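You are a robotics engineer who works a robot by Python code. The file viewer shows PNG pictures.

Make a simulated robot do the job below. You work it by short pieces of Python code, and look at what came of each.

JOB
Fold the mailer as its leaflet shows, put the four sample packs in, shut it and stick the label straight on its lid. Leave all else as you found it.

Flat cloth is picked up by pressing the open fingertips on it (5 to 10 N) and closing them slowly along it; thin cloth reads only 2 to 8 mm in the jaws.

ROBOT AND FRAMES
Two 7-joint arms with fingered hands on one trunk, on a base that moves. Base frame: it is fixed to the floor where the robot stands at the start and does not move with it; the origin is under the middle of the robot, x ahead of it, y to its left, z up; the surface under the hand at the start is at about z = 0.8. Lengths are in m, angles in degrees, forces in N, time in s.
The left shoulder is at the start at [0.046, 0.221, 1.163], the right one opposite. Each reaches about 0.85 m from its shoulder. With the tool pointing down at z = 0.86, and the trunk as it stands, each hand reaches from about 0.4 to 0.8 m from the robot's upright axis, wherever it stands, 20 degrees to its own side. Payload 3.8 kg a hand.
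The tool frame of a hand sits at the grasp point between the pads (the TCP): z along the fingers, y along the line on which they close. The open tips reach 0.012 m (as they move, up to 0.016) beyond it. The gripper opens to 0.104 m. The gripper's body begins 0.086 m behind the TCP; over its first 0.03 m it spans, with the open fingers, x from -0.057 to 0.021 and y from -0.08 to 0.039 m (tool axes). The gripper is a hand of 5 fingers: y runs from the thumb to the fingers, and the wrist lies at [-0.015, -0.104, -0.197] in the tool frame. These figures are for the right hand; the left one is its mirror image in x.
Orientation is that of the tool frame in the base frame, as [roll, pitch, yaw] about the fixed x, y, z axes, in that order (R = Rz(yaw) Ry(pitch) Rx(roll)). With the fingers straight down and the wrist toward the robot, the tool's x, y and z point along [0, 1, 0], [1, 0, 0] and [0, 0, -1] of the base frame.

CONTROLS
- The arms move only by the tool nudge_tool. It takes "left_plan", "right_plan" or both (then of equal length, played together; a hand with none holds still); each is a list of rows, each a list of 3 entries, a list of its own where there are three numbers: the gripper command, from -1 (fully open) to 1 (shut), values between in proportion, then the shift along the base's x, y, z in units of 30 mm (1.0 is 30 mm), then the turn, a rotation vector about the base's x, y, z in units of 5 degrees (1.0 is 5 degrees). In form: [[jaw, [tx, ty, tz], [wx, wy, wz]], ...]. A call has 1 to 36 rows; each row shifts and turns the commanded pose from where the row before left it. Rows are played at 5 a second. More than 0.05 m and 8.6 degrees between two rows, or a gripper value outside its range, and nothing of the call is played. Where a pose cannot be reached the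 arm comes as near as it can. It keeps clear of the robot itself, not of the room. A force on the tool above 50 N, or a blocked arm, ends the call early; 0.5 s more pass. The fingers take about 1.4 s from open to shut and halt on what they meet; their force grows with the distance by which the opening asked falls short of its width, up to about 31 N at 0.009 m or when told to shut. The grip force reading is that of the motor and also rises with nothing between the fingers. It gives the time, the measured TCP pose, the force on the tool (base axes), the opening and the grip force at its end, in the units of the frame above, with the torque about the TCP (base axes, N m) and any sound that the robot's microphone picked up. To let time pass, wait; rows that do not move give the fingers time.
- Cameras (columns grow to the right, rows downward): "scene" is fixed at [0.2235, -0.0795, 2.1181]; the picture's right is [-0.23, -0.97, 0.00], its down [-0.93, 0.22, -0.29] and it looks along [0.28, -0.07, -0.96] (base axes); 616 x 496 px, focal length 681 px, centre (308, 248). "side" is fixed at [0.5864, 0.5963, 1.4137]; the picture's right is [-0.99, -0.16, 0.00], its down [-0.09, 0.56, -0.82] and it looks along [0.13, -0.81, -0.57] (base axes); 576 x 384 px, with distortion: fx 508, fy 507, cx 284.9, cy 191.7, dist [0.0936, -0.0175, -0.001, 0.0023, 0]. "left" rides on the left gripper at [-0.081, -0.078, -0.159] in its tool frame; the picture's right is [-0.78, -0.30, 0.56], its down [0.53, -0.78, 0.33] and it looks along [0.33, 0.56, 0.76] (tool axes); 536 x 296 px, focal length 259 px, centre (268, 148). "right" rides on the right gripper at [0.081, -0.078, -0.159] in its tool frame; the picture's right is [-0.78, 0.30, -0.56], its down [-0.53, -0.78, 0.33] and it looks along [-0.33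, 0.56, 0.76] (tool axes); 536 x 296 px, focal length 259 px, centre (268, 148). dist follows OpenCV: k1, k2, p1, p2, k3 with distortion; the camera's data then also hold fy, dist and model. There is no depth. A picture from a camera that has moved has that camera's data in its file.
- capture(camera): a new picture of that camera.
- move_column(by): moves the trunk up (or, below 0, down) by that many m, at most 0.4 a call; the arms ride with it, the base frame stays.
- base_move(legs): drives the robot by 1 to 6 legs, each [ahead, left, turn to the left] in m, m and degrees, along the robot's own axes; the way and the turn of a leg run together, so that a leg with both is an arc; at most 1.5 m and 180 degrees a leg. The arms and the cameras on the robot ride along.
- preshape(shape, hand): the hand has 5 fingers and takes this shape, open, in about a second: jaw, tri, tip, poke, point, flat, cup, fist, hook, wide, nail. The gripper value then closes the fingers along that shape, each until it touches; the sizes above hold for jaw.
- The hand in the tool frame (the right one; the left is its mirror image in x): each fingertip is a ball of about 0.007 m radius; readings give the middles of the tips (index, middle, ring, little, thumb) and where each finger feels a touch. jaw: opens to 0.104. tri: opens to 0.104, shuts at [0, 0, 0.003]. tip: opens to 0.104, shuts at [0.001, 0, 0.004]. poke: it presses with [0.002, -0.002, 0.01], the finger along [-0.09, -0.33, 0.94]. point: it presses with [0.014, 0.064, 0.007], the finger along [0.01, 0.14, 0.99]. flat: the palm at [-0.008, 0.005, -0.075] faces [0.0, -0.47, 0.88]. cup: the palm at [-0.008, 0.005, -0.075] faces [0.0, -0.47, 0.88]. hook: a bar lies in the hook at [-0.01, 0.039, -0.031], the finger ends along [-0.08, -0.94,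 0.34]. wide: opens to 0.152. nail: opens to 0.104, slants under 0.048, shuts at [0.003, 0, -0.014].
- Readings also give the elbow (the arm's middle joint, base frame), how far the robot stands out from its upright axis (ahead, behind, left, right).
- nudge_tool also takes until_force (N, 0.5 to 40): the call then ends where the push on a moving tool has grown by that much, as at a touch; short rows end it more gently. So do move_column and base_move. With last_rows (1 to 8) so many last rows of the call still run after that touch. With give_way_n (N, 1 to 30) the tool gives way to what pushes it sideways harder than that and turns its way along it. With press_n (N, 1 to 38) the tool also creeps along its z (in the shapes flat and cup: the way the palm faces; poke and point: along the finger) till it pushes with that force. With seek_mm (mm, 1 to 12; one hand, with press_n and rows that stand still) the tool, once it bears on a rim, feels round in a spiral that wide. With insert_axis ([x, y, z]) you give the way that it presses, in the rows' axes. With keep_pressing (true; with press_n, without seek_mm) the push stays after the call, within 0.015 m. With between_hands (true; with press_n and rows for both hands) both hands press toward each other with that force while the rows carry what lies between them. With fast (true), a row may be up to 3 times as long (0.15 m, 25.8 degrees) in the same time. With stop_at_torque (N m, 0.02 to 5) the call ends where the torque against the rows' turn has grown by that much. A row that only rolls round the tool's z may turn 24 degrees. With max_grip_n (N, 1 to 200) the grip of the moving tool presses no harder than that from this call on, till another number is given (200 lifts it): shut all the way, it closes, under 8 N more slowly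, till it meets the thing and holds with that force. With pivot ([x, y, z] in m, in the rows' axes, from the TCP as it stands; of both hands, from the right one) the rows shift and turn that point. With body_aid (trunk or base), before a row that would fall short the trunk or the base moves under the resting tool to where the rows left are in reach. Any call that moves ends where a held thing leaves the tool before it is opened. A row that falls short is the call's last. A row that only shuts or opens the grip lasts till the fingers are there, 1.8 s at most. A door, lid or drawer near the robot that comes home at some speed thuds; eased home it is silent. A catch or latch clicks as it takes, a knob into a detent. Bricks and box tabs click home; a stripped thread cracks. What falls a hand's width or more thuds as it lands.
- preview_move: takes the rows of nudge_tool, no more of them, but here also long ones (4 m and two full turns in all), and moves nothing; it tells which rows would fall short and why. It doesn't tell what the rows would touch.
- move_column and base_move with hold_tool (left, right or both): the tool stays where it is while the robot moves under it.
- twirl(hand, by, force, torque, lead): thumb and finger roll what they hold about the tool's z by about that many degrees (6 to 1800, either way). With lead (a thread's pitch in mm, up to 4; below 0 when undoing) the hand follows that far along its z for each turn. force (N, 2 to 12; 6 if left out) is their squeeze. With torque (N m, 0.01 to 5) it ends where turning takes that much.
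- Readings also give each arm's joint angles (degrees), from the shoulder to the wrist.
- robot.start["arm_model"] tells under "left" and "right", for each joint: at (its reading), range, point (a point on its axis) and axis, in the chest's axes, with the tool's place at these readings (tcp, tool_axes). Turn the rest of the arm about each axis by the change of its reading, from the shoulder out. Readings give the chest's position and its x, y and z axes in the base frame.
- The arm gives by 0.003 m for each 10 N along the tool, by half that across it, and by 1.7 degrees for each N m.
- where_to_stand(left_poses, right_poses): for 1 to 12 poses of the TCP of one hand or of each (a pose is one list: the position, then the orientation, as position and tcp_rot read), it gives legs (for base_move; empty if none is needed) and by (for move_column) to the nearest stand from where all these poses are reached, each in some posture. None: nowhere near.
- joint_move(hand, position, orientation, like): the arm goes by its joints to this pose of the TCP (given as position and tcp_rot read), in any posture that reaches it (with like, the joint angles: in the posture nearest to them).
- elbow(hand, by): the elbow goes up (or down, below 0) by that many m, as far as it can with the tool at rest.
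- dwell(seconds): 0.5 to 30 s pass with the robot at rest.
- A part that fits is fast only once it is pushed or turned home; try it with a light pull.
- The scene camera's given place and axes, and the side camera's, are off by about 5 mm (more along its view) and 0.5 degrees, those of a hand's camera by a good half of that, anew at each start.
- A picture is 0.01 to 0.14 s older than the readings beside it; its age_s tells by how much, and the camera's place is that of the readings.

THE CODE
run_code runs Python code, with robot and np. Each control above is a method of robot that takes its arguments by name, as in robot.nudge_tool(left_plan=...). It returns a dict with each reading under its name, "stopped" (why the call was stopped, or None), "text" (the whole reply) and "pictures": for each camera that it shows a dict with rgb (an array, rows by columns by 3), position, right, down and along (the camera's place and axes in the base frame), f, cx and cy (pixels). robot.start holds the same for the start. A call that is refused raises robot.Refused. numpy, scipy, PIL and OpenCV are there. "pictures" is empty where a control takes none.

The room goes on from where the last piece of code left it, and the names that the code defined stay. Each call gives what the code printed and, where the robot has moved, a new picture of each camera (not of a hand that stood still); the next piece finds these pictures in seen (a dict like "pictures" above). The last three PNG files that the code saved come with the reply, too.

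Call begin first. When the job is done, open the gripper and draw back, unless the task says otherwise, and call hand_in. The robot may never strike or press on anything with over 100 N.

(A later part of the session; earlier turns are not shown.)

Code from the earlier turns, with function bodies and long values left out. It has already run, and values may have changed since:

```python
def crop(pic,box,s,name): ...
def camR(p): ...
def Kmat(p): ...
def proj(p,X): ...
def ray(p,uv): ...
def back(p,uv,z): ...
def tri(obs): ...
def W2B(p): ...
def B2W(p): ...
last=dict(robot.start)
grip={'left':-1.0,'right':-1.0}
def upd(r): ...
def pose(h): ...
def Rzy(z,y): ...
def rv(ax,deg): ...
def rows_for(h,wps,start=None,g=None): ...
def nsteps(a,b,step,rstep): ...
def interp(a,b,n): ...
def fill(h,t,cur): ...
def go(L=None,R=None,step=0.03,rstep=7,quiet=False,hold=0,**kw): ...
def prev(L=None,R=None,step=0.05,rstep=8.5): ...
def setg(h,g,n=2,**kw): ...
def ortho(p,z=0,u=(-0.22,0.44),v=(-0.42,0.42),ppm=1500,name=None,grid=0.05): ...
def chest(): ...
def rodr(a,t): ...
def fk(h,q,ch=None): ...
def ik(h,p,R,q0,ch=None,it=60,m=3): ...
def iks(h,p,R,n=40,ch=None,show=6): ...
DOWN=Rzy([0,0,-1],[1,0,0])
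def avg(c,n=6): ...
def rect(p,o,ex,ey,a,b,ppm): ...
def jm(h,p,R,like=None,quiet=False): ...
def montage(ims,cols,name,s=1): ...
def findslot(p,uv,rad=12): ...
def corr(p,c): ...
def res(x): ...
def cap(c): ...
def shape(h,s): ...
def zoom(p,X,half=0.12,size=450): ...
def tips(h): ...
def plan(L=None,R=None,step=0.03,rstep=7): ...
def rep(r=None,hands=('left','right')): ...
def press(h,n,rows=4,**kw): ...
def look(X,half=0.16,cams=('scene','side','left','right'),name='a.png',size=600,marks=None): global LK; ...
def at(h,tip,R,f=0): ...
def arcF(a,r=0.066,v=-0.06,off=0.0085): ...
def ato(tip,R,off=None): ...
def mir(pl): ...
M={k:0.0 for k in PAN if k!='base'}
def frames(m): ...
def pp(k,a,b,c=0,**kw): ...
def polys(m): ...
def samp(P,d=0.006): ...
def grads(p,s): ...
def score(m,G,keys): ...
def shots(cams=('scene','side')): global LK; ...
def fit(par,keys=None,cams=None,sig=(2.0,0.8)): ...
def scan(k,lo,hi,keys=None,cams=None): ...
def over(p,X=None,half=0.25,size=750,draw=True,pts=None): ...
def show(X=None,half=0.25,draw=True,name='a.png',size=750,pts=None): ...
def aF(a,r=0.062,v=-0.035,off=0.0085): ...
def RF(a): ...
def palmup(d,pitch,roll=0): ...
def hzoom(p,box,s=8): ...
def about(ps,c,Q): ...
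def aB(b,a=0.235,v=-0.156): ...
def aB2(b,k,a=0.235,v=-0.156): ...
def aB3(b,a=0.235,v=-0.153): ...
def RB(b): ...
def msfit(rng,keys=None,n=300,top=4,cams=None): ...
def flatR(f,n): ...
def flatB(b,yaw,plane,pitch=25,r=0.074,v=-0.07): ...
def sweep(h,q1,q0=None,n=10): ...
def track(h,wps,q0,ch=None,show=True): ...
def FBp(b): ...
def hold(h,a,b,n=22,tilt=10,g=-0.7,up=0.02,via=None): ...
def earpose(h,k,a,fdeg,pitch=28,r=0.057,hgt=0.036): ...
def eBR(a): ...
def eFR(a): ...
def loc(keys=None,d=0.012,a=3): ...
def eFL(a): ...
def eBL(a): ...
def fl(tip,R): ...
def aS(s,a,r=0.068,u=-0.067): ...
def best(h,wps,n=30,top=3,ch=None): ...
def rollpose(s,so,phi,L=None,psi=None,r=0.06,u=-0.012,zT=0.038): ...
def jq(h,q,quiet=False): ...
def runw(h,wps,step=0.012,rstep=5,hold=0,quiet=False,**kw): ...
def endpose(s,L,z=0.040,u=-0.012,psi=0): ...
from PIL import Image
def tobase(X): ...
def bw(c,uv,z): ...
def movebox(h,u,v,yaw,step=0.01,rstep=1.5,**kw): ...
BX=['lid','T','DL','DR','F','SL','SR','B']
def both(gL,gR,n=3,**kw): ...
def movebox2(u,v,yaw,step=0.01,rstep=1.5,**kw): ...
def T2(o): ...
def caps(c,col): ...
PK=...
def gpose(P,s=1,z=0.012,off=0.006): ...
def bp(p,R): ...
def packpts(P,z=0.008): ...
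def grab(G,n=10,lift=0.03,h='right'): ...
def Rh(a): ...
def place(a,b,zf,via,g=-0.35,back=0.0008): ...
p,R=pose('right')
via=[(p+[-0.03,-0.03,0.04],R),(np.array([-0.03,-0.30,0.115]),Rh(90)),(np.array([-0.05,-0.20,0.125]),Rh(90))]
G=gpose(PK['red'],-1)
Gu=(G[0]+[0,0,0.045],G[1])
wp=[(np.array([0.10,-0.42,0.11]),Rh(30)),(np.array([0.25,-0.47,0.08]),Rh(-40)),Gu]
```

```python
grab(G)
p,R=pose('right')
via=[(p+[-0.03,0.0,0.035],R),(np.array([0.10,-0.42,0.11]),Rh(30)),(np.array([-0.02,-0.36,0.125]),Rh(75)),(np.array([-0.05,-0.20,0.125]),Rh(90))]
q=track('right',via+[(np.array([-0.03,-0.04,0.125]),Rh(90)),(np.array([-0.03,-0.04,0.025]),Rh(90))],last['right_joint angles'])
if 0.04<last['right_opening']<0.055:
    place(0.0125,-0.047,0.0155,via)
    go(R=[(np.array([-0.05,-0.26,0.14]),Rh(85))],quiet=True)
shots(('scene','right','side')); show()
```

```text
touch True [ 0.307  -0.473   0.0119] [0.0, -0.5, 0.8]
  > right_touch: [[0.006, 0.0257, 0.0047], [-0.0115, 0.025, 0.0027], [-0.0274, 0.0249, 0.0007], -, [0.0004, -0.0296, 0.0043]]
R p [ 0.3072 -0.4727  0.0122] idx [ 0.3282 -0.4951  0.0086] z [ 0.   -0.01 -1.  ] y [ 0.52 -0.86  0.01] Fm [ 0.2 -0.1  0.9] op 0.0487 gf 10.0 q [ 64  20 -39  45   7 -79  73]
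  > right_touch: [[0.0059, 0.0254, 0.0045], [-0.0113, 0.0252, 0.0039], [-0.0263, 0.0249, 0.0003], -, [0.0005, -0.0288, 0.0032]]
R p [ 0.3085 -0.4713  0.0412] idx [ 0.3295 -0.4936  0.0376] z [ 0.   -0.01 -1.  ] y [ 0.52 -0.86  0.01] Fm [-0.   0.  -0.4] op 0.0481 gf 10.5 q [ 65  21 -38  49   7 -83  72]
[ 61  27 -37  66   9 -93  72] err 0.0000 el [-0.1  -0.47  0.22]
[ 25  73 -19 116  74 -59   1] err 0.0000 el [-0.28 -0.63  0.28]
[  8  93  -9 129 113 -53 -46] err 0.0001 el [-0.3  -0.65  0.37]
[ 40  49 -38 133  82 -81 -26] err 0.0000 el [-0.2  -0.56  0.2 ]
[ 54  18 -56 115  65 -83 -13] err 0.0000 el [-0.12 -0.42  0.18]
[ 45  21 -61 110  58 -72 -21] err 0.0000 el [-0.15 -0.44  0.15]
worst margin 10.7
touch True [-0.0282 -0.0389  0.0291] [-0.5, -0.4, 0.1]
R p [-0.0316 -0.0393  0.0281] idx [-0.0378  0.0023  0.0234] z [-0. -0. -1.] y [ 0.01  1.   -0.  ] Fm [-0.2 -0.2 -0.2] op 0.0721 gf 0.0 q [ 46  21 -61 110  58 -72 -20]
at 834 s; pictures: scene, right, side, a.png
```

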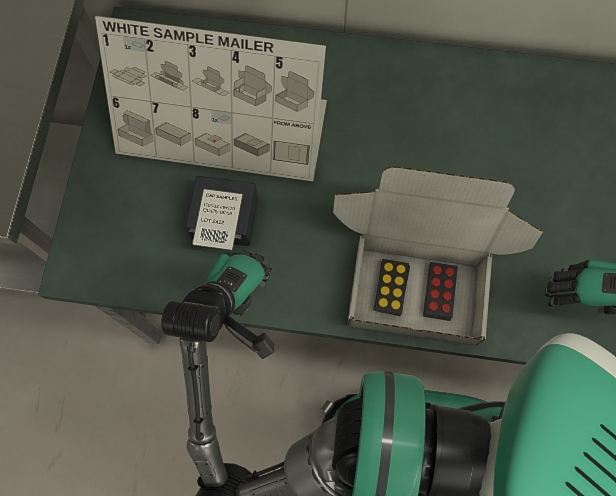

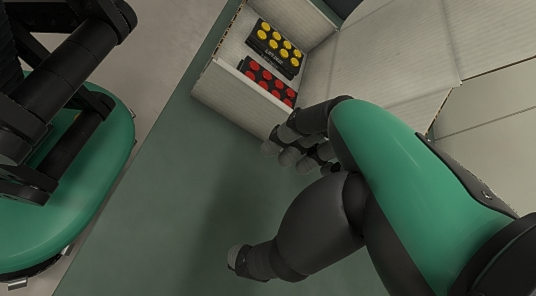

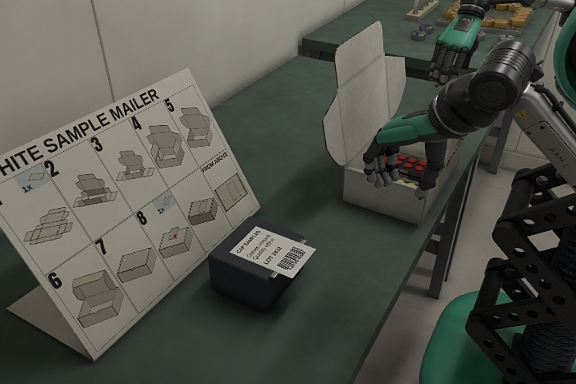

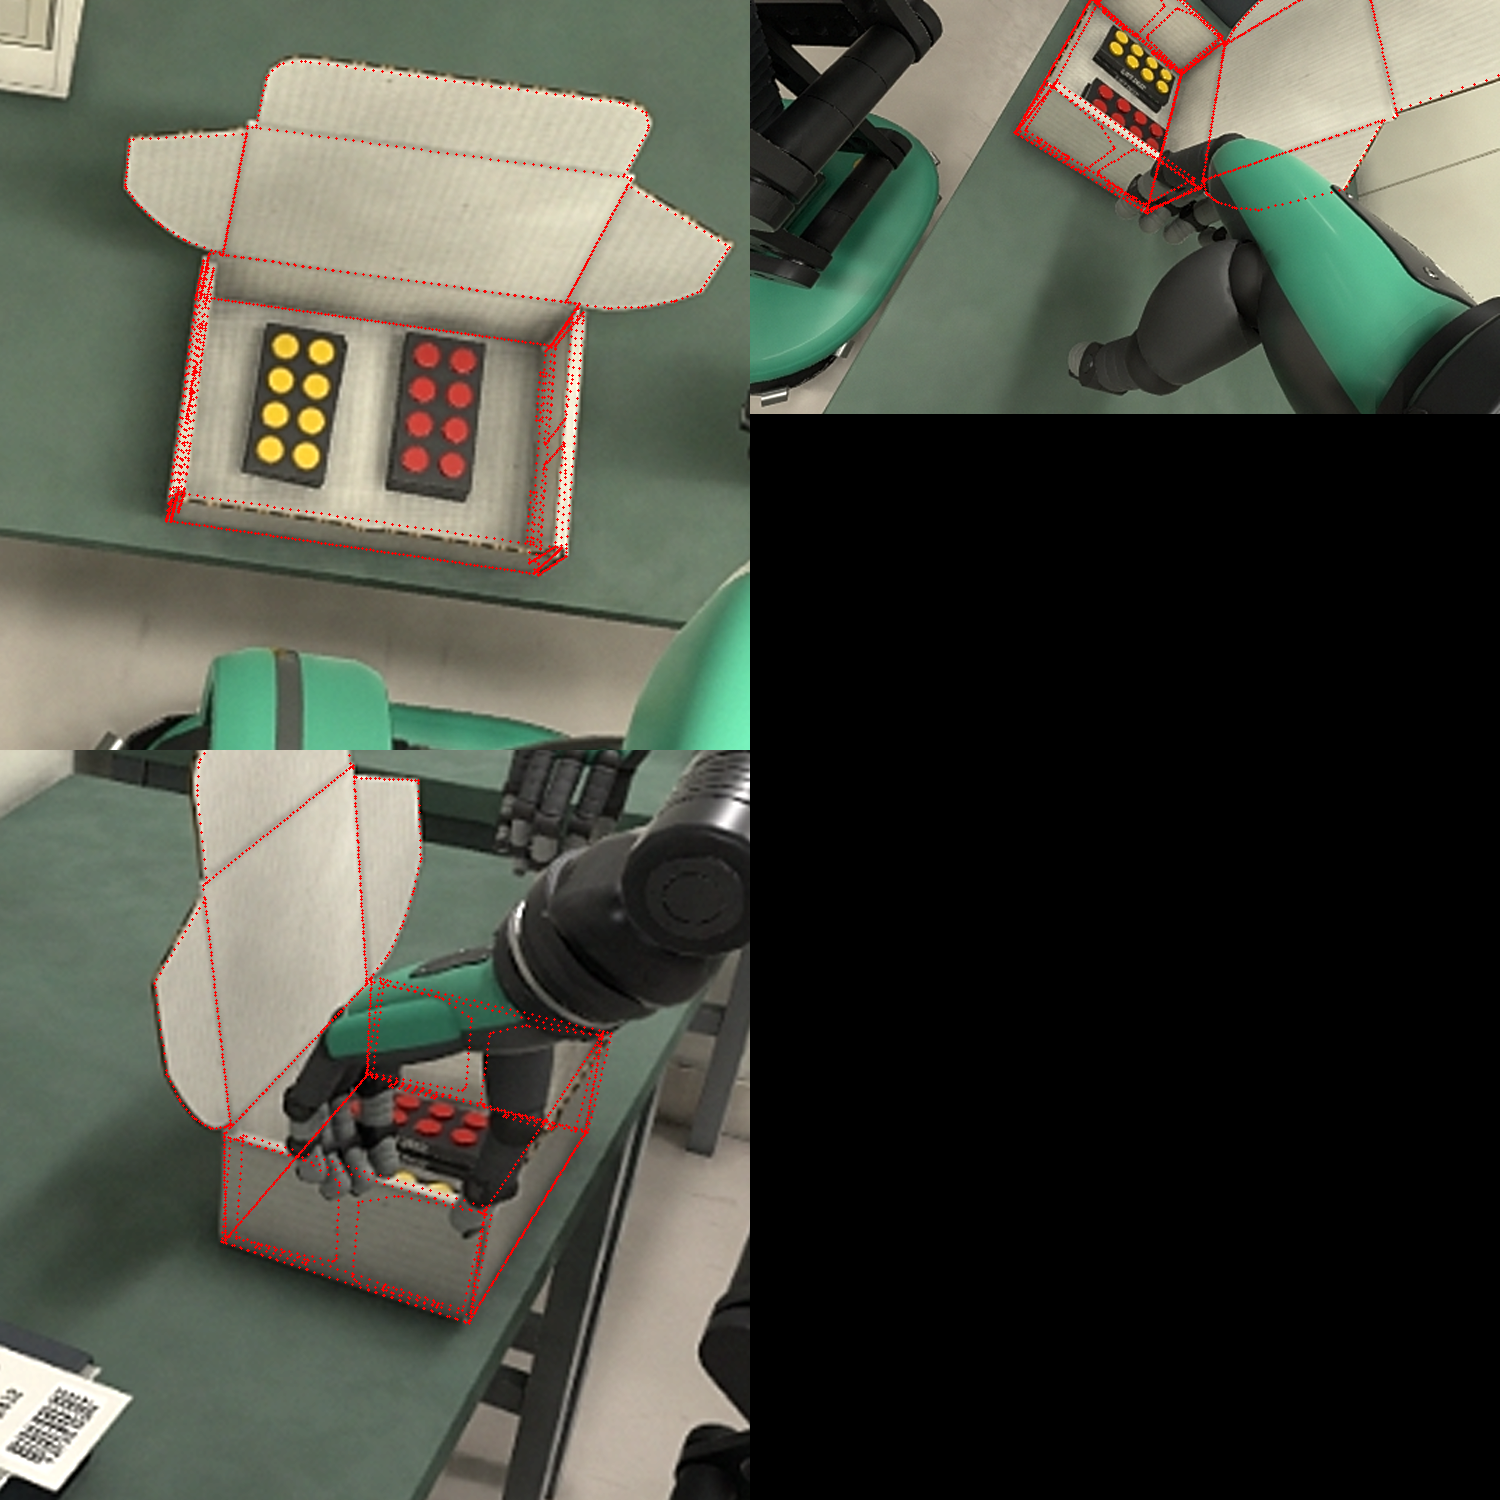

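```python
r=upd(robot.base_move(legs=[[-0.08,0,0],[0,0.135,0]])); rep(r)
print(r['robot x, y, heading'],B2W(np.array(r['robot x, y, heading'][:2]+[0.8])))
shots(('scene','side')); loc(BX,0.004,1); fit(['lid','T','DL','DR'],['lid','T','DL','DR'])
def tuckpose(tau,pitch,b=-0.03,r=0.058,**kw):
    P=pp('T',0.3125+r,b,0,T=tau,**kw); R=rv([0,0,1],M['yaw'])@rv([0,1,0],-pitch)@DOWN
    return (P-R@np.array([0,0,0.0035]),R)
for h,b in (('left',0.03),('right',-0.03)):
    wp=[tuckpose(t,p,b) for t,p in ((0,5),(20,25),(45,45),(75,62),(105,78))]
    print([np.round(w[0],3) for w in wp], wp[-1][1][:,2])
    o=best(h,wp)
```

```text
L p [-0.1992  0.4361  0.1998] idx [-0.1765  0.4226  0.1953] z [ 0.  0. -1.] y [ 0.94 -0.34 -0.  ] F [ 0.5  0.7 -0.6] op 0.0341 gf 0.0 q [-27  38  73 135  88 -99 -20]
R p [-0.1315 -0.1249  0.1393] idx [-0.1344 -0.0829  0.1346] z [ 0.01 -0.   -1.  ] y [ 0.09  1.   -0.  ] F [ 0.4 -0.3  1.1] op 0.0721 gf 0.1 q [ 32  62 -25 136  91 -77 -29]
[0.0763, -0.1936, -20.8] [-0.4635  0.0018  0.    ]
[(np.float64(341.9), {'u': -0.0362, 'v': 0.006, 'yaw': -0.7}), (np.float64(341.9), {'u': -0.0362, 'v': 0.006, 'yaw': -0.7}), (np.float64(341.9), {'u': -0.0362, 'v': 0.006, 'yaw': -0.7})]
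{'lid': -7.4, 'T': 3.2, 'DL': 3.3, 'DR': 17.9}
[array([0.094, 0.034, 0.293]), array([0.073, 0.035, 0.293]), array([0.049, 0.035, 0.284]), array([0.028, 0.035, 0.261]), array([0.021, 0.035, 0.231])] [ 0.9781 -0.012  -0.2079]
  m 10 [ 98  28 -71 100  55 -92  64] -> [  81   33 -113  125  -53 -104  102] elbow z 0.28
  m 3 [  56  -20  -15  100  -18 -111   10] -> [  8  19 -46 125 -90 -48  84] elbow z 0.08
  m 3 [  67    4  -33  100   14 -112   36] -> [ 33  34 -68 125 -76 -72  87] elbow z 0.14
[array([ 0.094, -0.026,  0.293]), array([ 0.072, -0.025,  0.293]), array([ 0.048, -0.025,  0.284]), array([ 0.027, -0.025,  0.261]), array([ 0.02 , -0.025,  0.231])] [ 0.9781 -0.012  -0.2079]
  m 4 [ 99  28 -72 100  55 -93  67] -> [  87   29 -118  124  -47 -111  105] elbow z 0.3
  m 3 [  56  -20  -15  100  -19 -112   12] -> [ 12  21 -50 124 -89 -54  83] elbow z 0.08
  m 3 [  56  -20  -15  100  161  112 -168] -> [ 15  23 -52 124  93  56 -97] elbow z 0.09
at 837 s; pictures: scene, right, left, side
```

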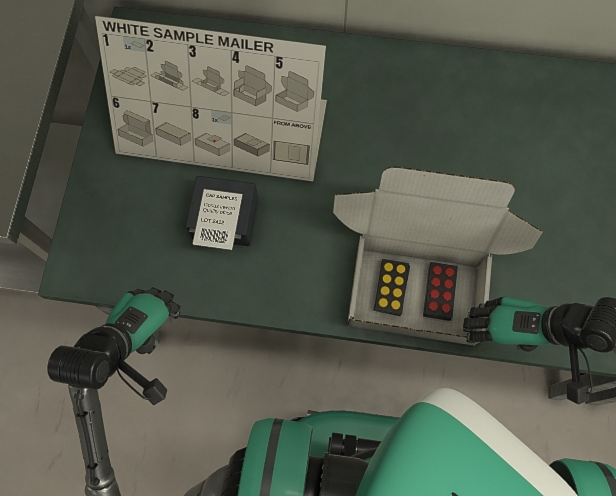

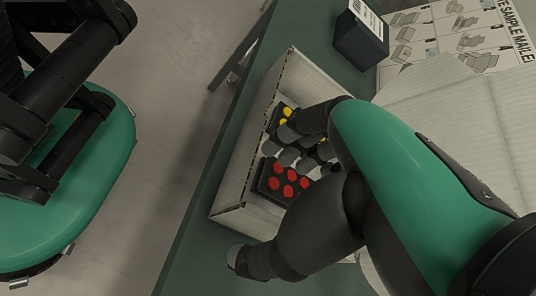

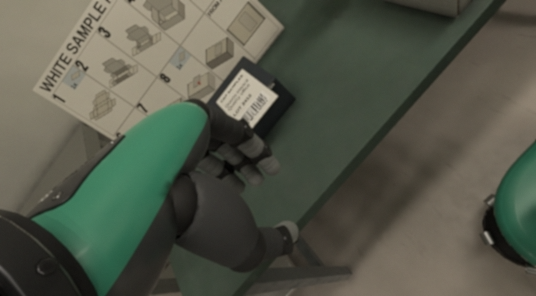

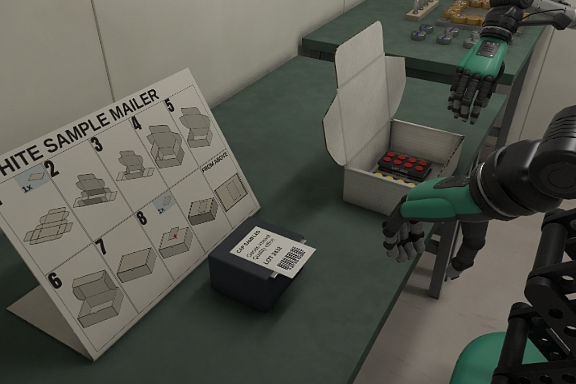

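```python
def tuckpose(tau,pitch,b=-0.03,r=0.056,beta=0,**kw):
    P=pp('T',0.3125+r,b,0,T=tau,**kw); R=rv([0,0,1],M['yaw'])@rv([0,1,0],-pitch)@rv([1,0,0],beta)@DOWN
    return (P-R@np.array([0,0,0.0035]),R)
M.update(T=0,DL=0,DR=16,lid=-6.2)
t0,Rc=chest()
for dz in (0,0.12):
  for beta in (30,50,65):
    wp=[tuckpose(t,p,-0.06,beta=beta) for t,p in ((0,0),(20,22),(45,45),(75,65),(105,80))]
    print(dz,beta,np.round(wp[0][1][:,2],2),np.round(wp[-1][0]+wp[-1][1]@[-0.015,-0.104,-0.197],2))
    o=best('right',wp,n=14,top=2,ch=(t0+[0,0,dz],Rc))
```

```text
0 30 [ 0.01  0.5  -0.87] [-0.16 -0.17  0.16]
  m 5 [ 62  28 -29 108  51 -91  58] -> [-11  -2  -9 127 -64  20  73] elbow z 0.08
  m 5 [  53    4  -10  108   28 -106   39] -> [ -7  15 -16 127  -5  10  22] elbow z 0.08
0 50 [ 0.01  0.77 -0.64] [-0.11 -0.22  0.15]
  m 13 [ 56  43 -32 111  66 -65  65] -> [  4  33 -19 118  -1  23  45] elbow z 0.11
  m 13 [ 45  16  -9 111  49 -86  51] -> [ 24  56 -47 118  56  35   1] elbow z 0.09
0 65 [ 0.01  0.91 -0.42] [-0.07 -0.24  0.14]
  m 22 [ 51  50 -34 112  77 -45  66] -> [ 33  56 -52 108  36  43  32] elbow z 0.2
  m 22 [ 37   5   1 112  51 -83  46] -> [  7  -1   5 108 116 -58 -78] elbow z 0.07
0.12 30 [ 0.01  0.5  -0.87] [-0.16 -0.17  0.16]
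  m 14 [ 41  23 -24 111  38 -82  48] -> [-12   1  -9 107 -29  34  36] elbow z 0.2
  m 14 [ 34  -3  -6 111  18 -94  27] -> [ -7  18 -21 107  10  32   7] elbow z 0.19
0.12 50 [ 0.01  0.77 -0.64] [-0.11 -0.22  0.15]
  m 23 [ 44  47 -39 110  62 -48  61] -> [  2  27 -22  98  -4  42  40] elbow z 0.21
  m 21 [ 28  12  -7 110  45 -75  38] -> [  -3   -2    2   98  128  -55 -109] elbow z 0.19
0.12 65 [ 0.01  0.91 -0.42] [-0.07 -0.24  0.14]
  m 25 [ 37  48 -36 107  76 -33  53] -> [  6   2   3  88 129 -68 -99] elbow z 0.19
  m 8 [  99   59 -112  107 -145   -1  -57] -> [  32   46  -61   88 -151  -58 -149] elbow z 0.29
at 837 s; pictures: none, as the robot has not moved
```

```python
r=upd(robot.move_column(by=0.12)); rep(r); print(chest()[0])
shape('right','tip'); grip['right']=0.15
TW=[tuckpose(t,p,-0.06,beta=50) for t,p in ((0,-3),(10,10),(20,22),(32,34),(45,46),(60,58),(75,68),(90,77),(105,85))]
pre=(TW[0][0]-TW[0][1][:,2]*0.06,TW[0][1]); print(pre[0])
via=[(np.array([-0.07,-0.22,0.35]),rv([1,0,0],25)@Rh(40)),(pre[0]+[-0.01,-0.03,0.035],pre[1]),pre]
q=track('right',via+TW,last['right_joint angles'])
```

```text
L p [-0.1993  0.4361  0.3182] idx [-0.1766  0.4226  0.3137] z [-0.  0. -1.] y [ 0.94 -0.34 -0.  ] F [ 0.3 -0.1 -0.9] op 0.0341 gf 0.1 q [ -20   38   63  132   80 -104  -20]
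R p [-0.1303 -0.124   0.2586] idx [-0.1333 -0.082   0.2538] z [ 0. -0. -1.] y [ 0.09  1.   -0.  ] F [ 0.2 -0.2  0.6] op 0.0721 gf 0.1 q [ 31  58 -29 129  90 -79 -32]
[-0.4857  0.0031  0.4868]
[ 0.0905 -0.1042  0.3291]
[-10  73  21 124 108 -57  -9] err 0.0001 el [-0.43 -0.5   0.41]
[ 47  53 -34 103  81 -56  52] err 0.0000 el [-0.29 -0.44  0.37]
[ 46  49 -38 101  76 -53  53] err 0.0000 el [-0.28 -0.42  0.36]
[ 45  43 -42 101  67 -49  58] err 0.0000 el [-0.27 -0.4   0.34]
[ 38  47 -41 109  57 -37  58] err 0.0000 el [-0.3  -0.42  0.33]
[ 30  48 -38 113  44 -26  58] err 0.0000 el [-0.33 -0.42  0.31]
[ 20  47 -34 115  31 -15  57] err 0.0000 el [-0.35 -0.42  0.29]
[ 11  42 -30 114  21  -3  52] err 0.0000 el [-0.38 -0.4   0.27]
[  5  38 -28 110  15  11  46] err 0.0000 el [-0.4  -0.39  0.25]
[  3  35 -28 104  10  25  40] err 0.0000 el [-0.41 -0.37  0.24]
[  4  31 -29  97   7  37  36] err 0.0000 el [-0.41 -0.36  0.23]
[  6  28 -30  88   4  49  32] err 0.0000 el [-0.4  -0.34  0.22]
worst margin 15.1
at 839 s; pictures: scene, right, left, side
```

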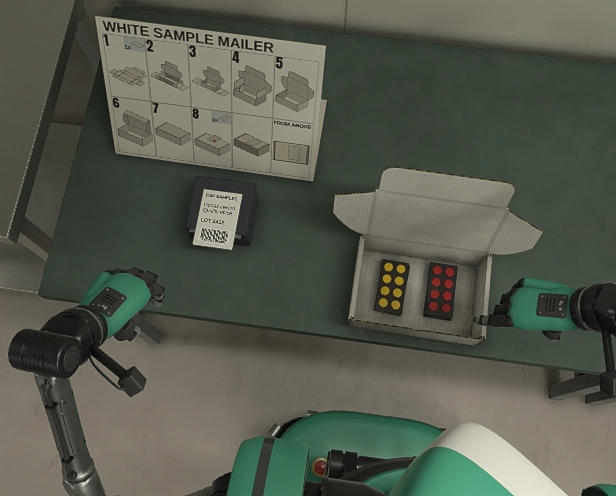

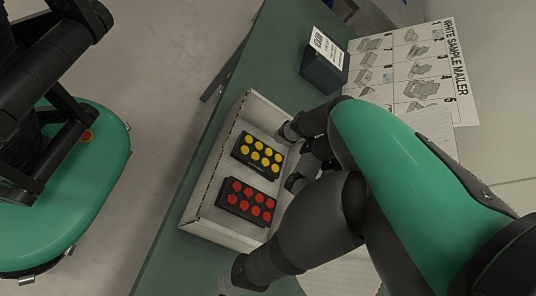

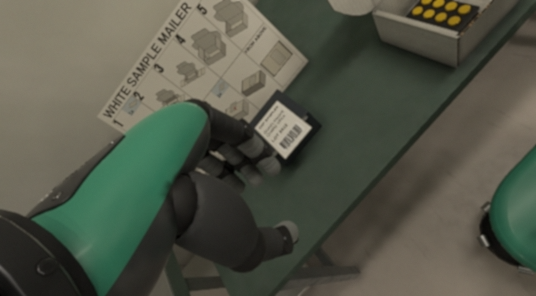

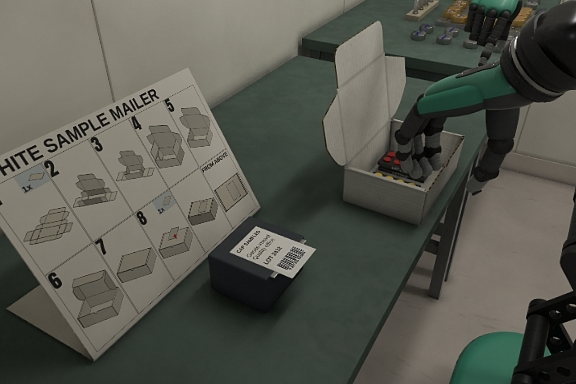

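```python
go(R=via,hold=2,until_force=6)
print(last['right_fingertips'])
def inpanel(k,X,**kw):
    R,t=frames({**M,**kw})[k]; return np.round((np.array(X)-t)@R,3)
for i,(tau,w) in enumerate(zip((0,10,20,32,45,60,75,90,105),TW)):
    if i in (0,4,8): print(tau,[inpanel('T',w[0]+w[1]@np.array(f),T=tau).tolist() for f in last['right_fingertips']])
shots(('scene','side','right')); show(X=pp('T',0.33,0),half=0.22)
```

```text
R p [ 0.0907 -0.1053  0.3304] idx [ 0.1195 -0.1019  0.3262] z [-0.02  0.76 -0.65] y [ 1.   -0.01 -0.05] Fm [ 0.   0.  -0.2] op 0.0439 gf 0.1 q [ 44  46 -34 102  74 -55  52]
[[0.0004, 0.0289, 0.0046], [-0.0094, -0.004, -0.0465], [-0.0254, -0.0066, -0.0546], [-0.037, -0.0075, -0.0613], [0.0003, -0.03, 0.003]]
0 [[0.372, -0.059, -0.029], [0.393, -0.104, 0.007], [0.385, -0.121, 0.009], [0.381, -0.133, 0.009], [0.365, -0.06, 0.03]]
45 [[0.374, -0.059, -0.028], [0.392, -0.104, 0.009], [0.385, -0.121, 0.01], [0.38, -0.133, 0.01], [0.363, -0.06, 0.029]]
105 [[0.364, -0.059, -0.028], [0.394, -0.104, 0.0], [0.387, -0.121, 0.004], [0.383, -0.133, 0.005], [0.374, -0.06, 0.03]]
at 855 s; pictures: scene, right, side, a.png
```

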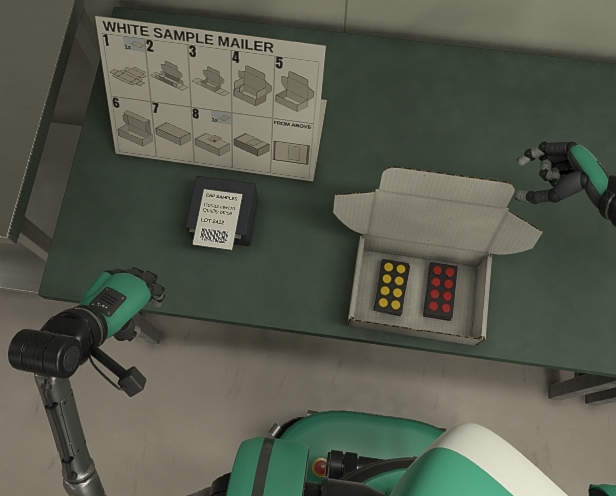

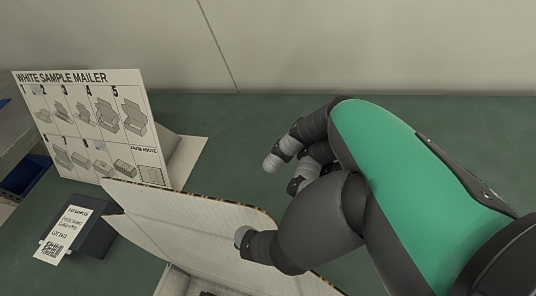

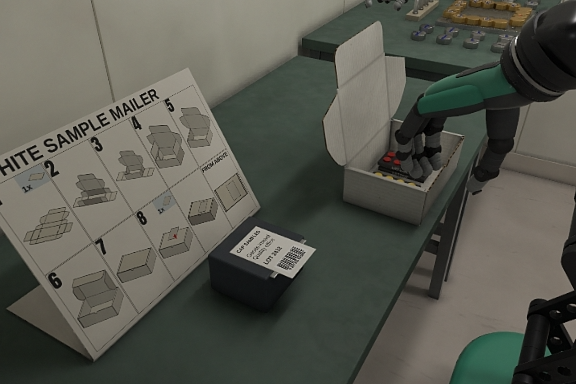

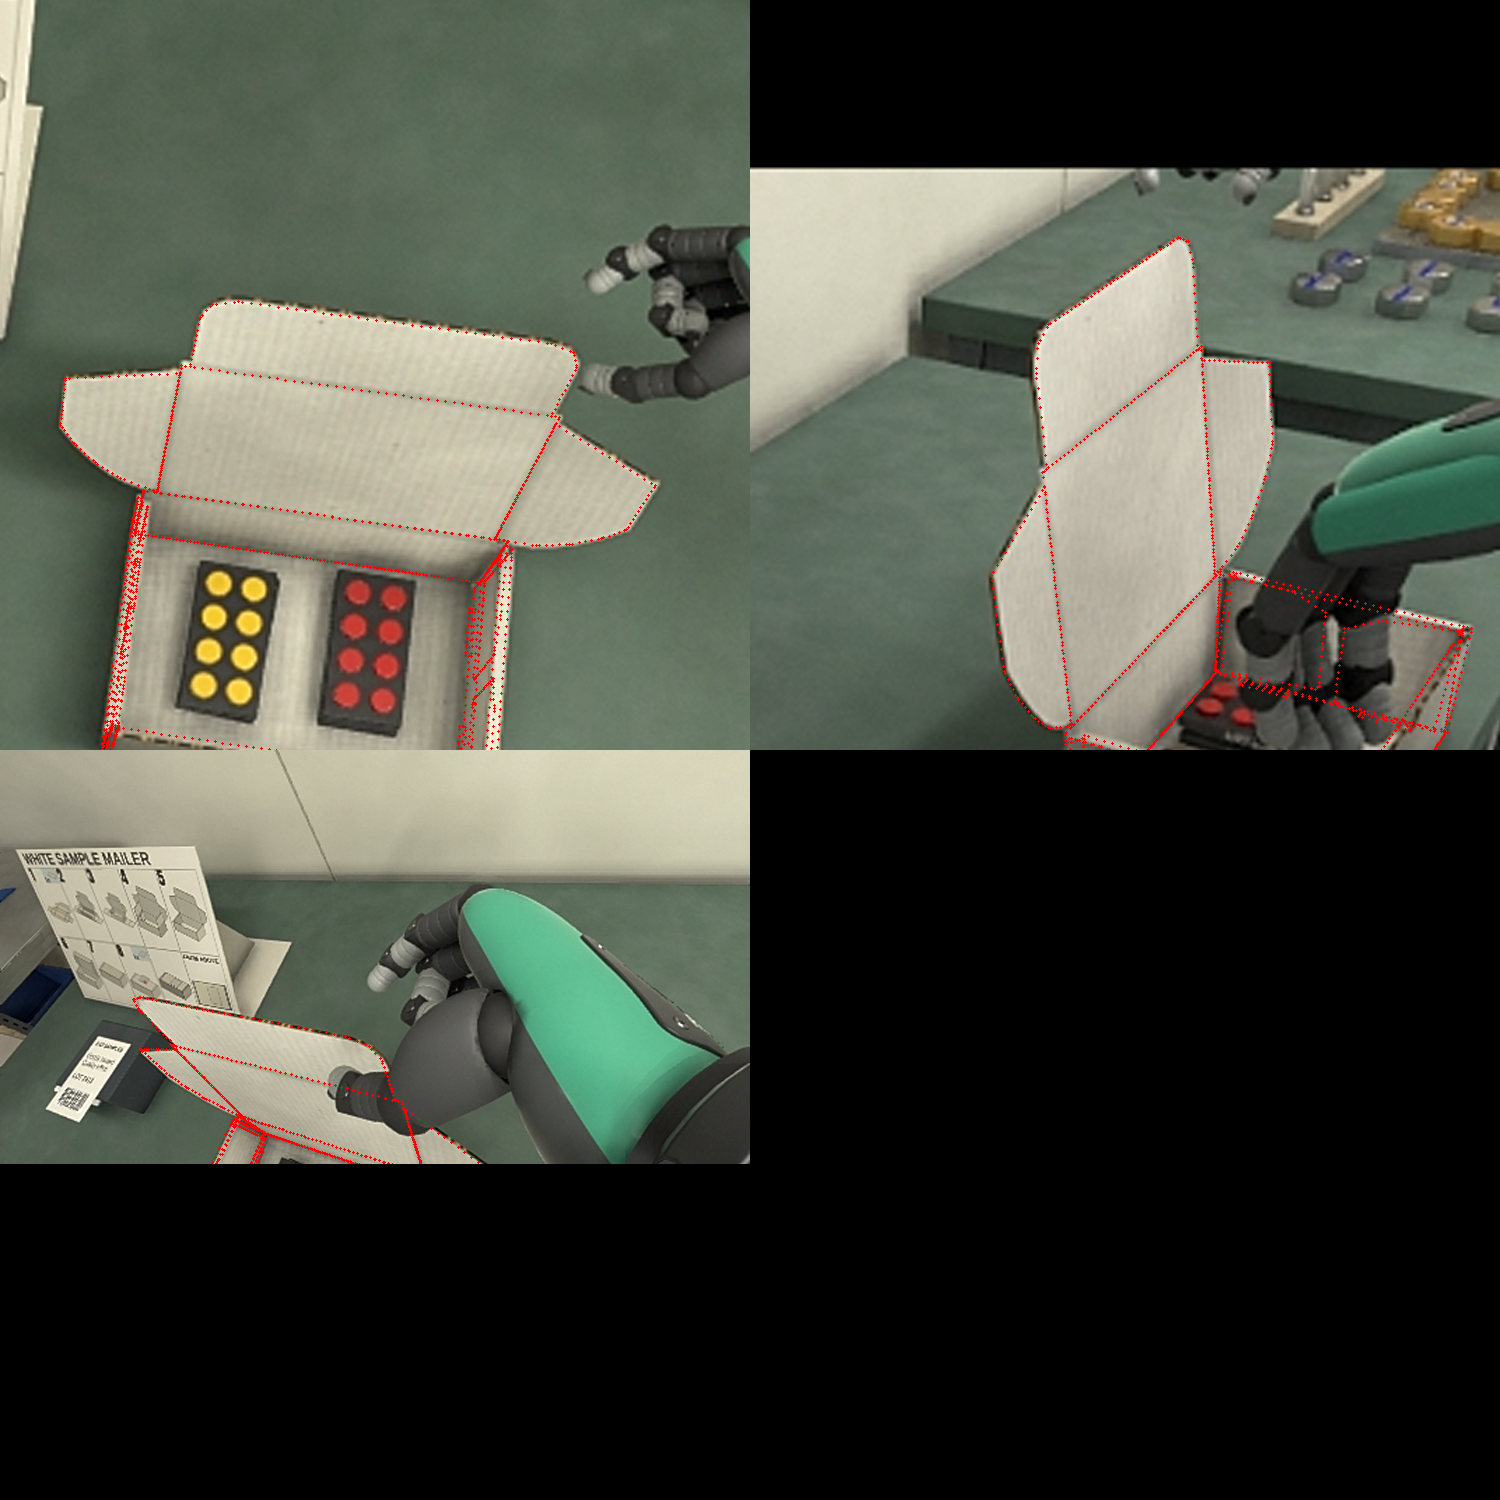

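```python
TA=((0,-3),(10,10),(20,22),(32,34),(45,46),(60,58),(75,68),(90,77),(105,85))
TW=[tuckpose(t,p,-0.08,r=0.057,beta=50) for t,p in TA]
go(R=[(TW[0][0]-TW[0][1][:,2]*0.05,TW[0][1]),TW[0]],step=0.012,until_force=3,hold=1)
setg('right',1.0,n=4,max_grip_n=16)
r=go(R=TW[1:5],step=0.006,rstep=4,until_force=10,hold=2)
M['T']=45
shots(('scene','side','right')); fit(['lid','T'],['lid','T','DL','DR']); show(X=pp('lid',0.25,0),half=0.25)
```

```text
R p [ 0.0884 -0.0776  0.2915] idx [ 0.1171 -0.0742  0.2873] z [-0.02  0.76 -0.65] y [ 1.   -0.01 -0.05] F [-0.2 -0.3 -0.6] op 0.0439 gf 0.1 q [ 42  44 -38 102  69 -51  54]
  > right_touch: [[0.0022, -0.0004, 0.0046], -, -, -, [-0.0008, -0.0031, 0.0026]]
R p [ 0.0875 -0.0776  0.2902] idx [ 0.0918 -0.0734  0.2893] z [-0.02  0.76 -0.65] y [ 1.   -0.01 -0.05] Fm [-0.  -0.1  0.3] op 0.0001 gf 16.0 q [ 42  44 -38 102  68 -51  54]
STOPPED: stopped in row 14 (right hand): the force on the tool changed by as much as was asked; the commanded pose now lies on the row's line, as far along as the tool got
  > right_touch: [[0.0019, 0.0039, 0.001], -, -, -, [0.0008, -0.0033, 0.0041]]
R p [ 0.0482 -0.0778  0.2934] idx [ 0.0541 -0.0742  0.2968] z [ 0.44  0.77 -0.46] y [ 0.73 -0.01  0.68] F [-0.7  0.2  1.4] op 0.0003 gf 15.8 q [ 13  48 -29 115  38  -4  44]
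{'lid': -6.1, 'T': 47.5}
at 864 s; pictures: scene, right, side, a.png
```

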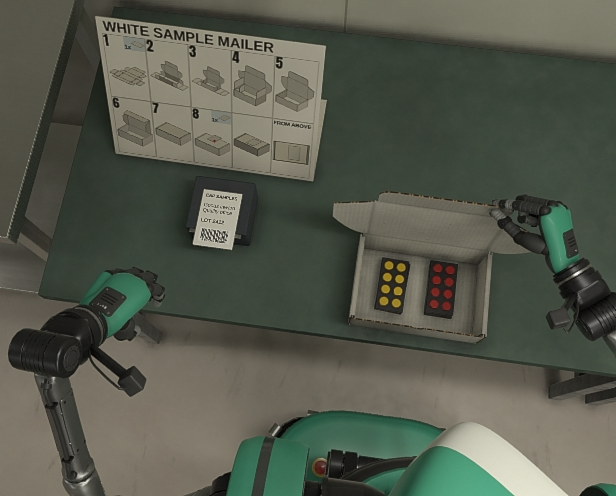

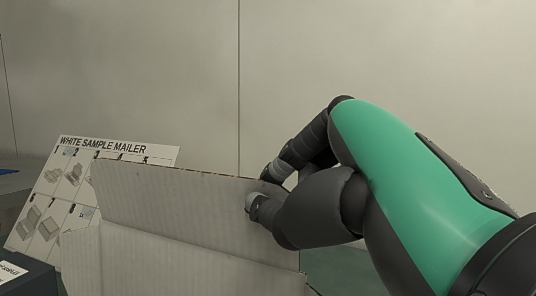

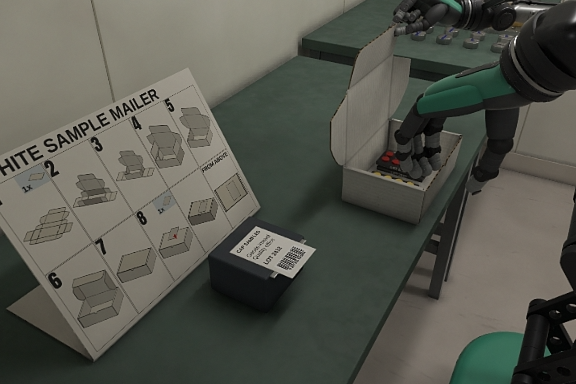

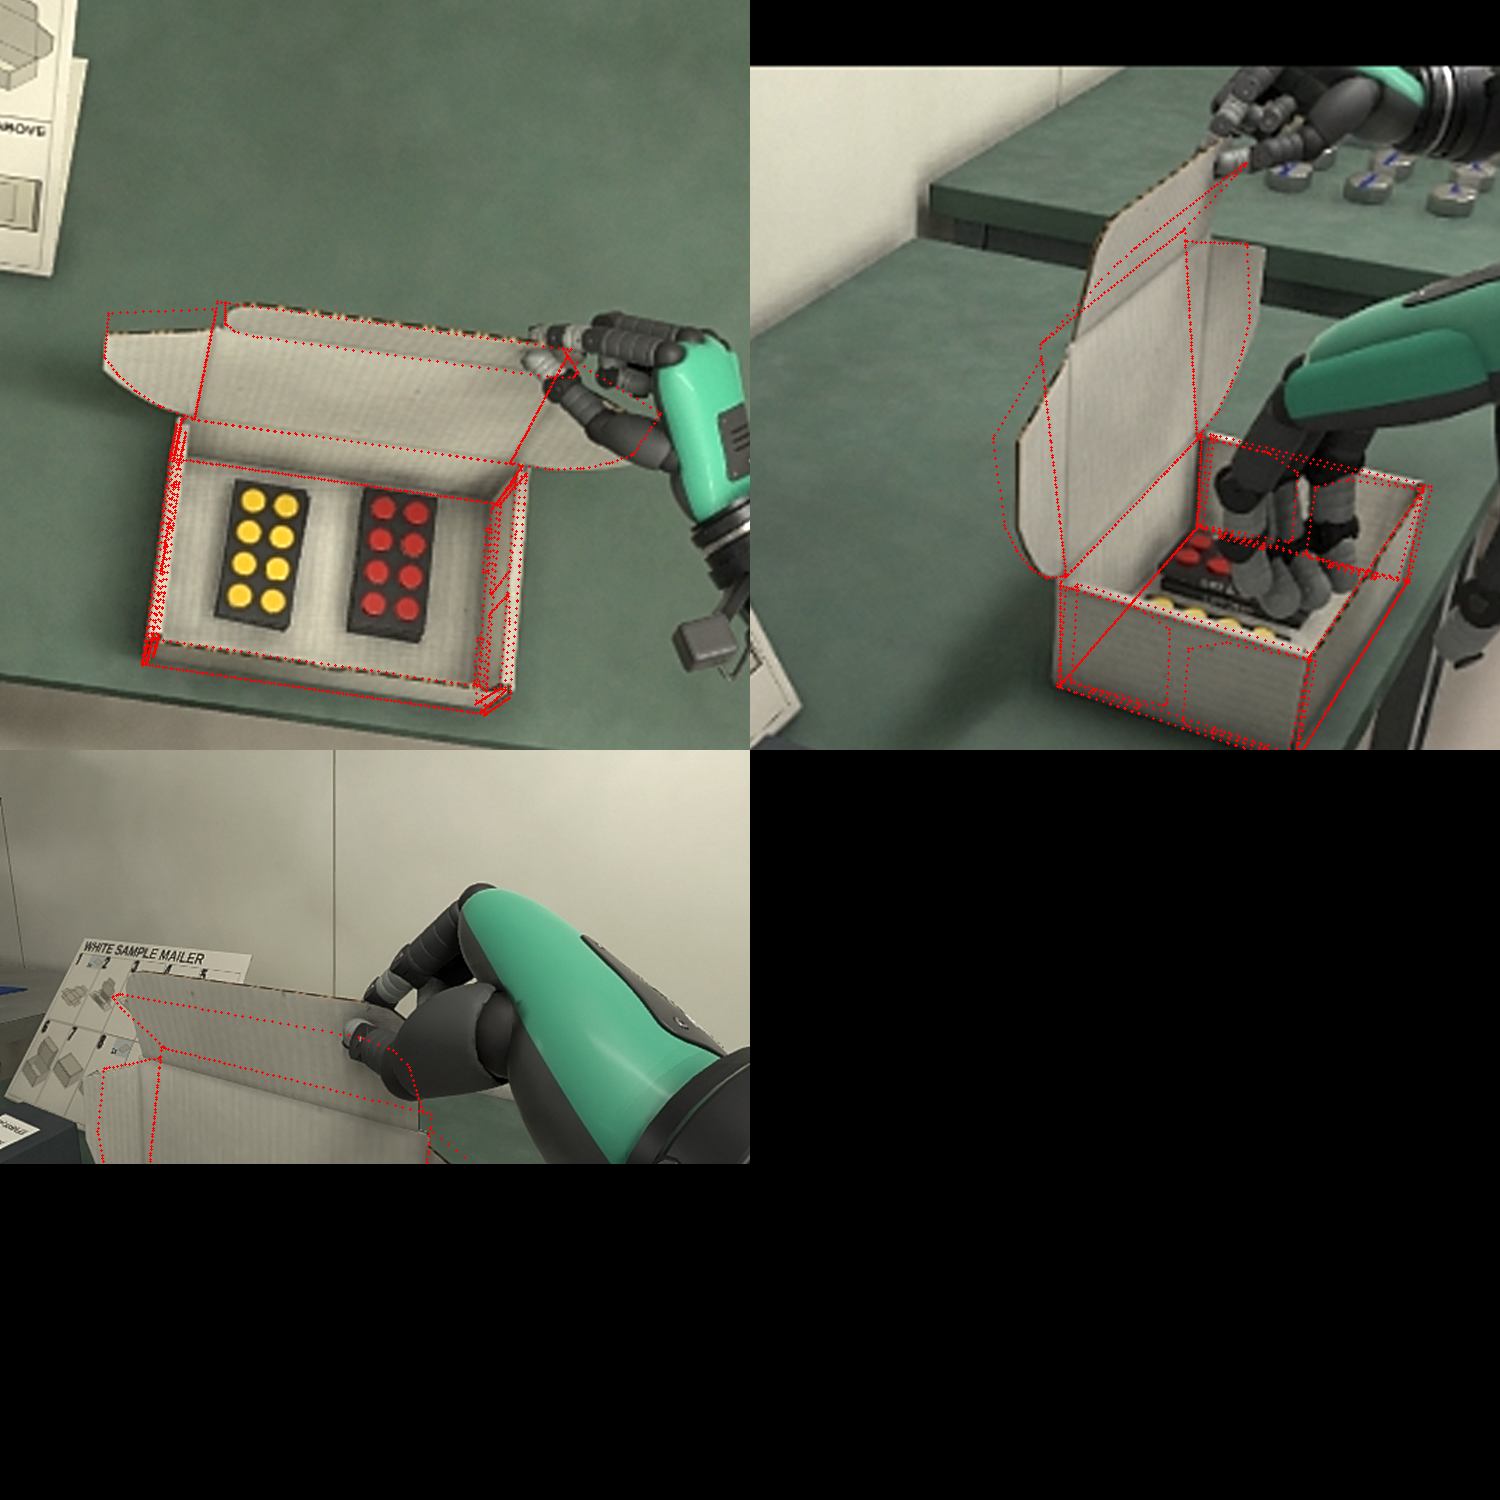

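```python
msfit(dict(B=(84,91),lid=(-8,12),T=(0,40),u=(M['u']-0.004,M['u']+0.004)),['B','lid','T','DL','DR','F','SL','SR'],n=400,top=5)
show(X=pp('lid',0.25,0),half=0.25)
print([inpanel('T',t).tolist() for t in tips('right')])
```

```text
[(np.float64(376.6), {'B': 85.0, 'lid': 3.2, 'T': 10.4, 'u': -0.0318}), (np.float64(370.4), {'B': 87.7, 'lid': -0.7, 'T': 11.5, 'u': -0.0316}), (np.float64(370.4), {'B': 87.7, 'lid': -0.7, 'T': 11.4, 'u': -0.0315})]
[[0.373, -0.079, -0.005], [0.395, -0.135, 0.019], [0.387, -0.15, 0.017], [0.381, -0.16, 0.014], [0.367, -0.08, 0.007]]
at 864 s; pictures: a.png
```

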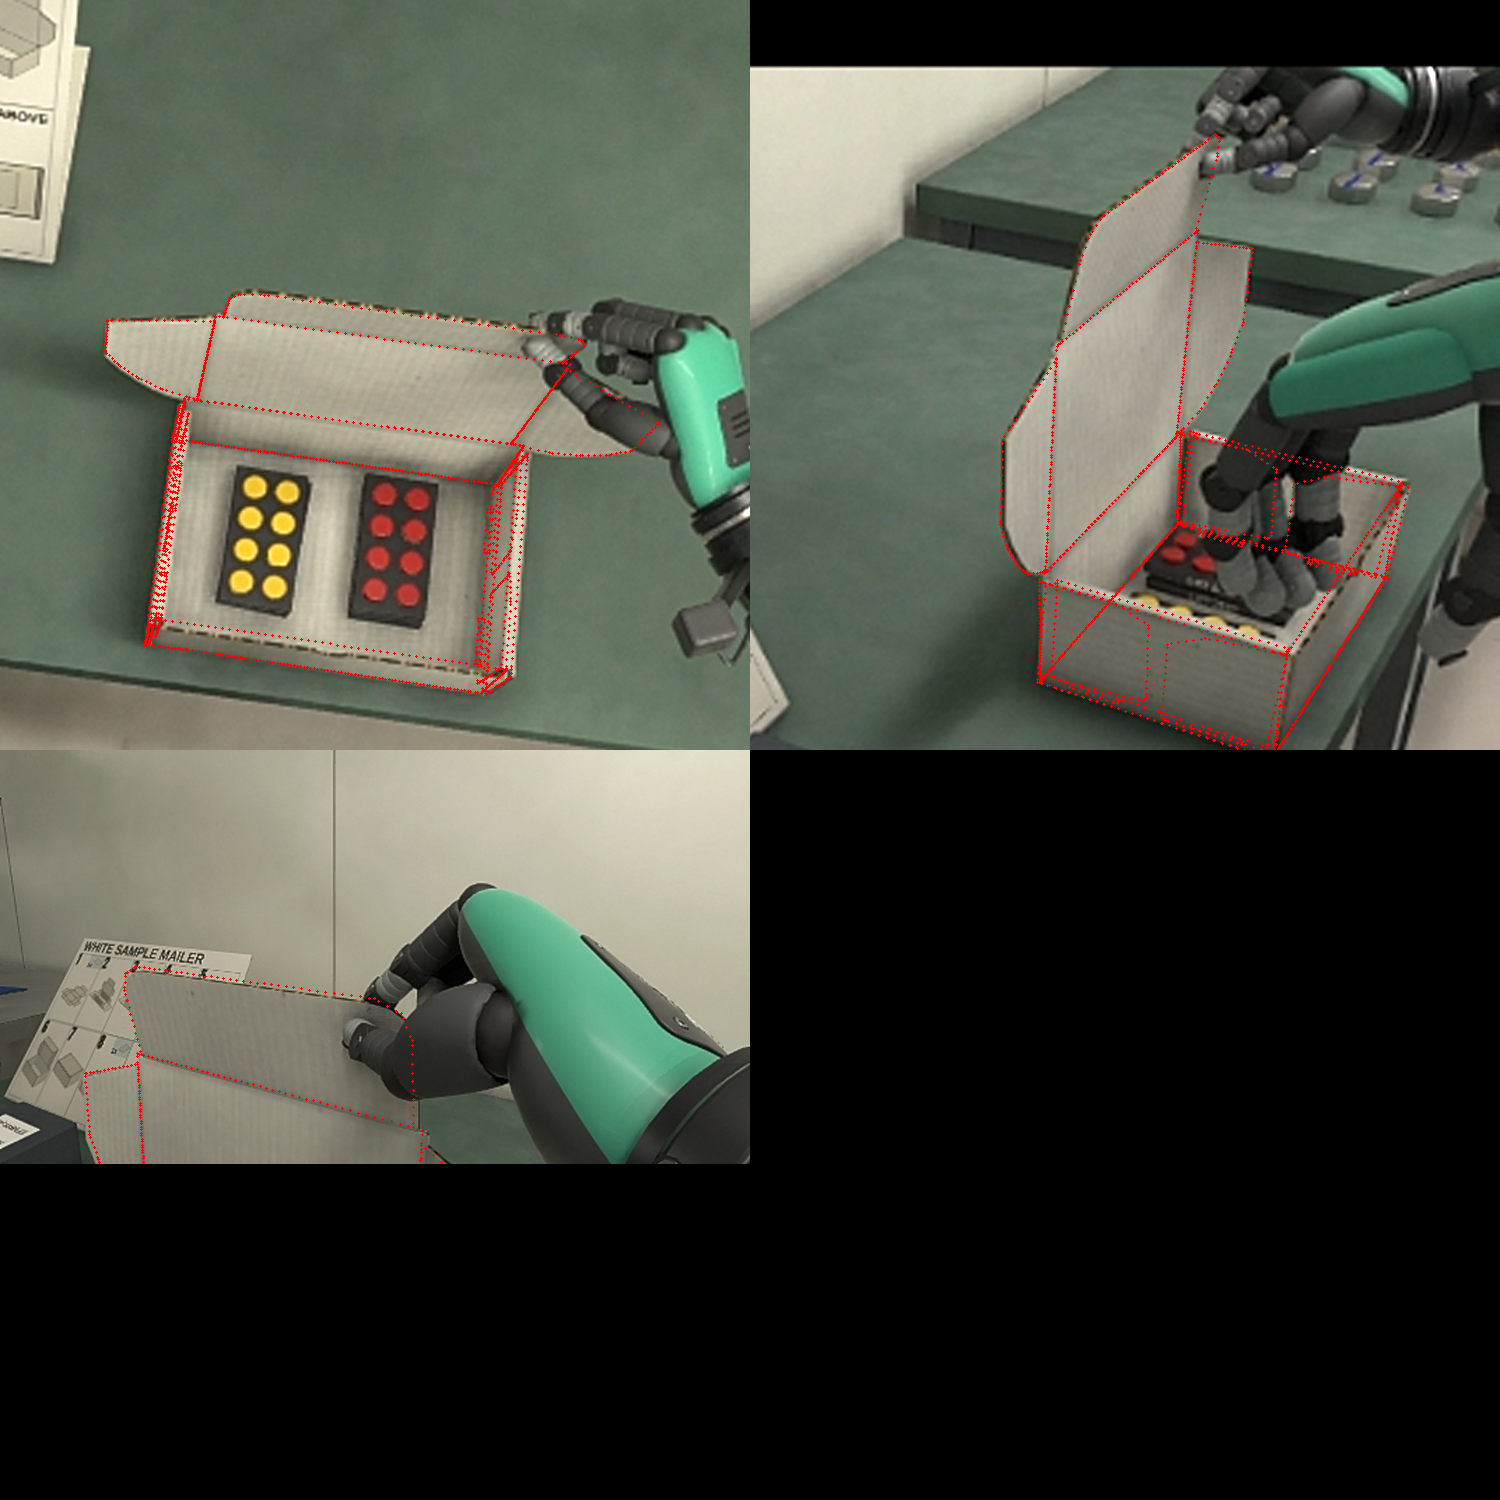

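```python
setg('right',1.0,n=2,max_grip_n=26)
M.update(lid=-3)
TA=((38,44),(48,48),(60,58))
TW=[tuckpose(t,p,-0.08,r=0.057,beta=50) for t,p in TA]; print([np.round(w[0],3) for w in TW])
r=go(R=TW,step=0.004,rstep=4,until_force=18,hold=2)
shots(('scene','side','right')); msfit(dict(B=(84,91),lid=(-12,10),T=(20,70),pitch=(-2,2)),['B','lid','T','DL','DR','F','SL','SR'],n=300,top=4); show(X=pp('lid',0.25,0),half=0.25)
print([inpanel('T',t).tolist() for t in tips('right')])
```

```text
> right_touch: [[0.0036, 0.0042, 0.0013], -, -, -, [0.0012, -0.0017, 0.0024]]
R p [ 0.0481 -0.0777  0.2931] idx [ 0.054  -0.0741  0.2965] z [ 0.44  0.77 -0.46] y [ 0.73 -0.01  0.68] Fm [-0.3  1.   2.5] op 0.0009 gf 26.0 q [ 13  48 -29 115  38  -4  44]
[array([ 0.045, -0.078,  0.286]), array([ 0.036, -0.078,  0.28 ]), array([ 0.028, -0.077,  0.271])]
  > right_touch: [[0.002, 0.0032, 0.0046], -, -, -, [-0.0002, 0.0001, 0.0021]]
R p [ 0.0279 -0.0777  0.2726] idx [ 0.0327 -0.0742  0.2774] z [ 0.56  0.76 -0.33] y [ 0.52 -0.02  0.85] Fm [-1.  2.  7.] op 0.0 gf 26.6 q [  5  44 -29 111  29  15  36]
[(np.float64(412.8), {'B': 85.6, 'lid': -3.2, 'T': 53.5, 'pitch': 0.2}), (np.float64(412.8), {'B': 85.6, 'lid': -3.2, 'T': 53.5, 'pitch': 0.2}), (np.float64(412.8), {'B': 85.6, 'lid': -3.2, 'T': 53.5, 'pitch': 0.2})]
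[[0.372, -0.079, -0.002], [0.401, -0.135, 0.013], [0.393, -0.15, 0.014], [0.386, -0.16, 0.014], [0.369, -0.081, 0.009]]
at 867 s; pictures: scene, right, side, a.png
```

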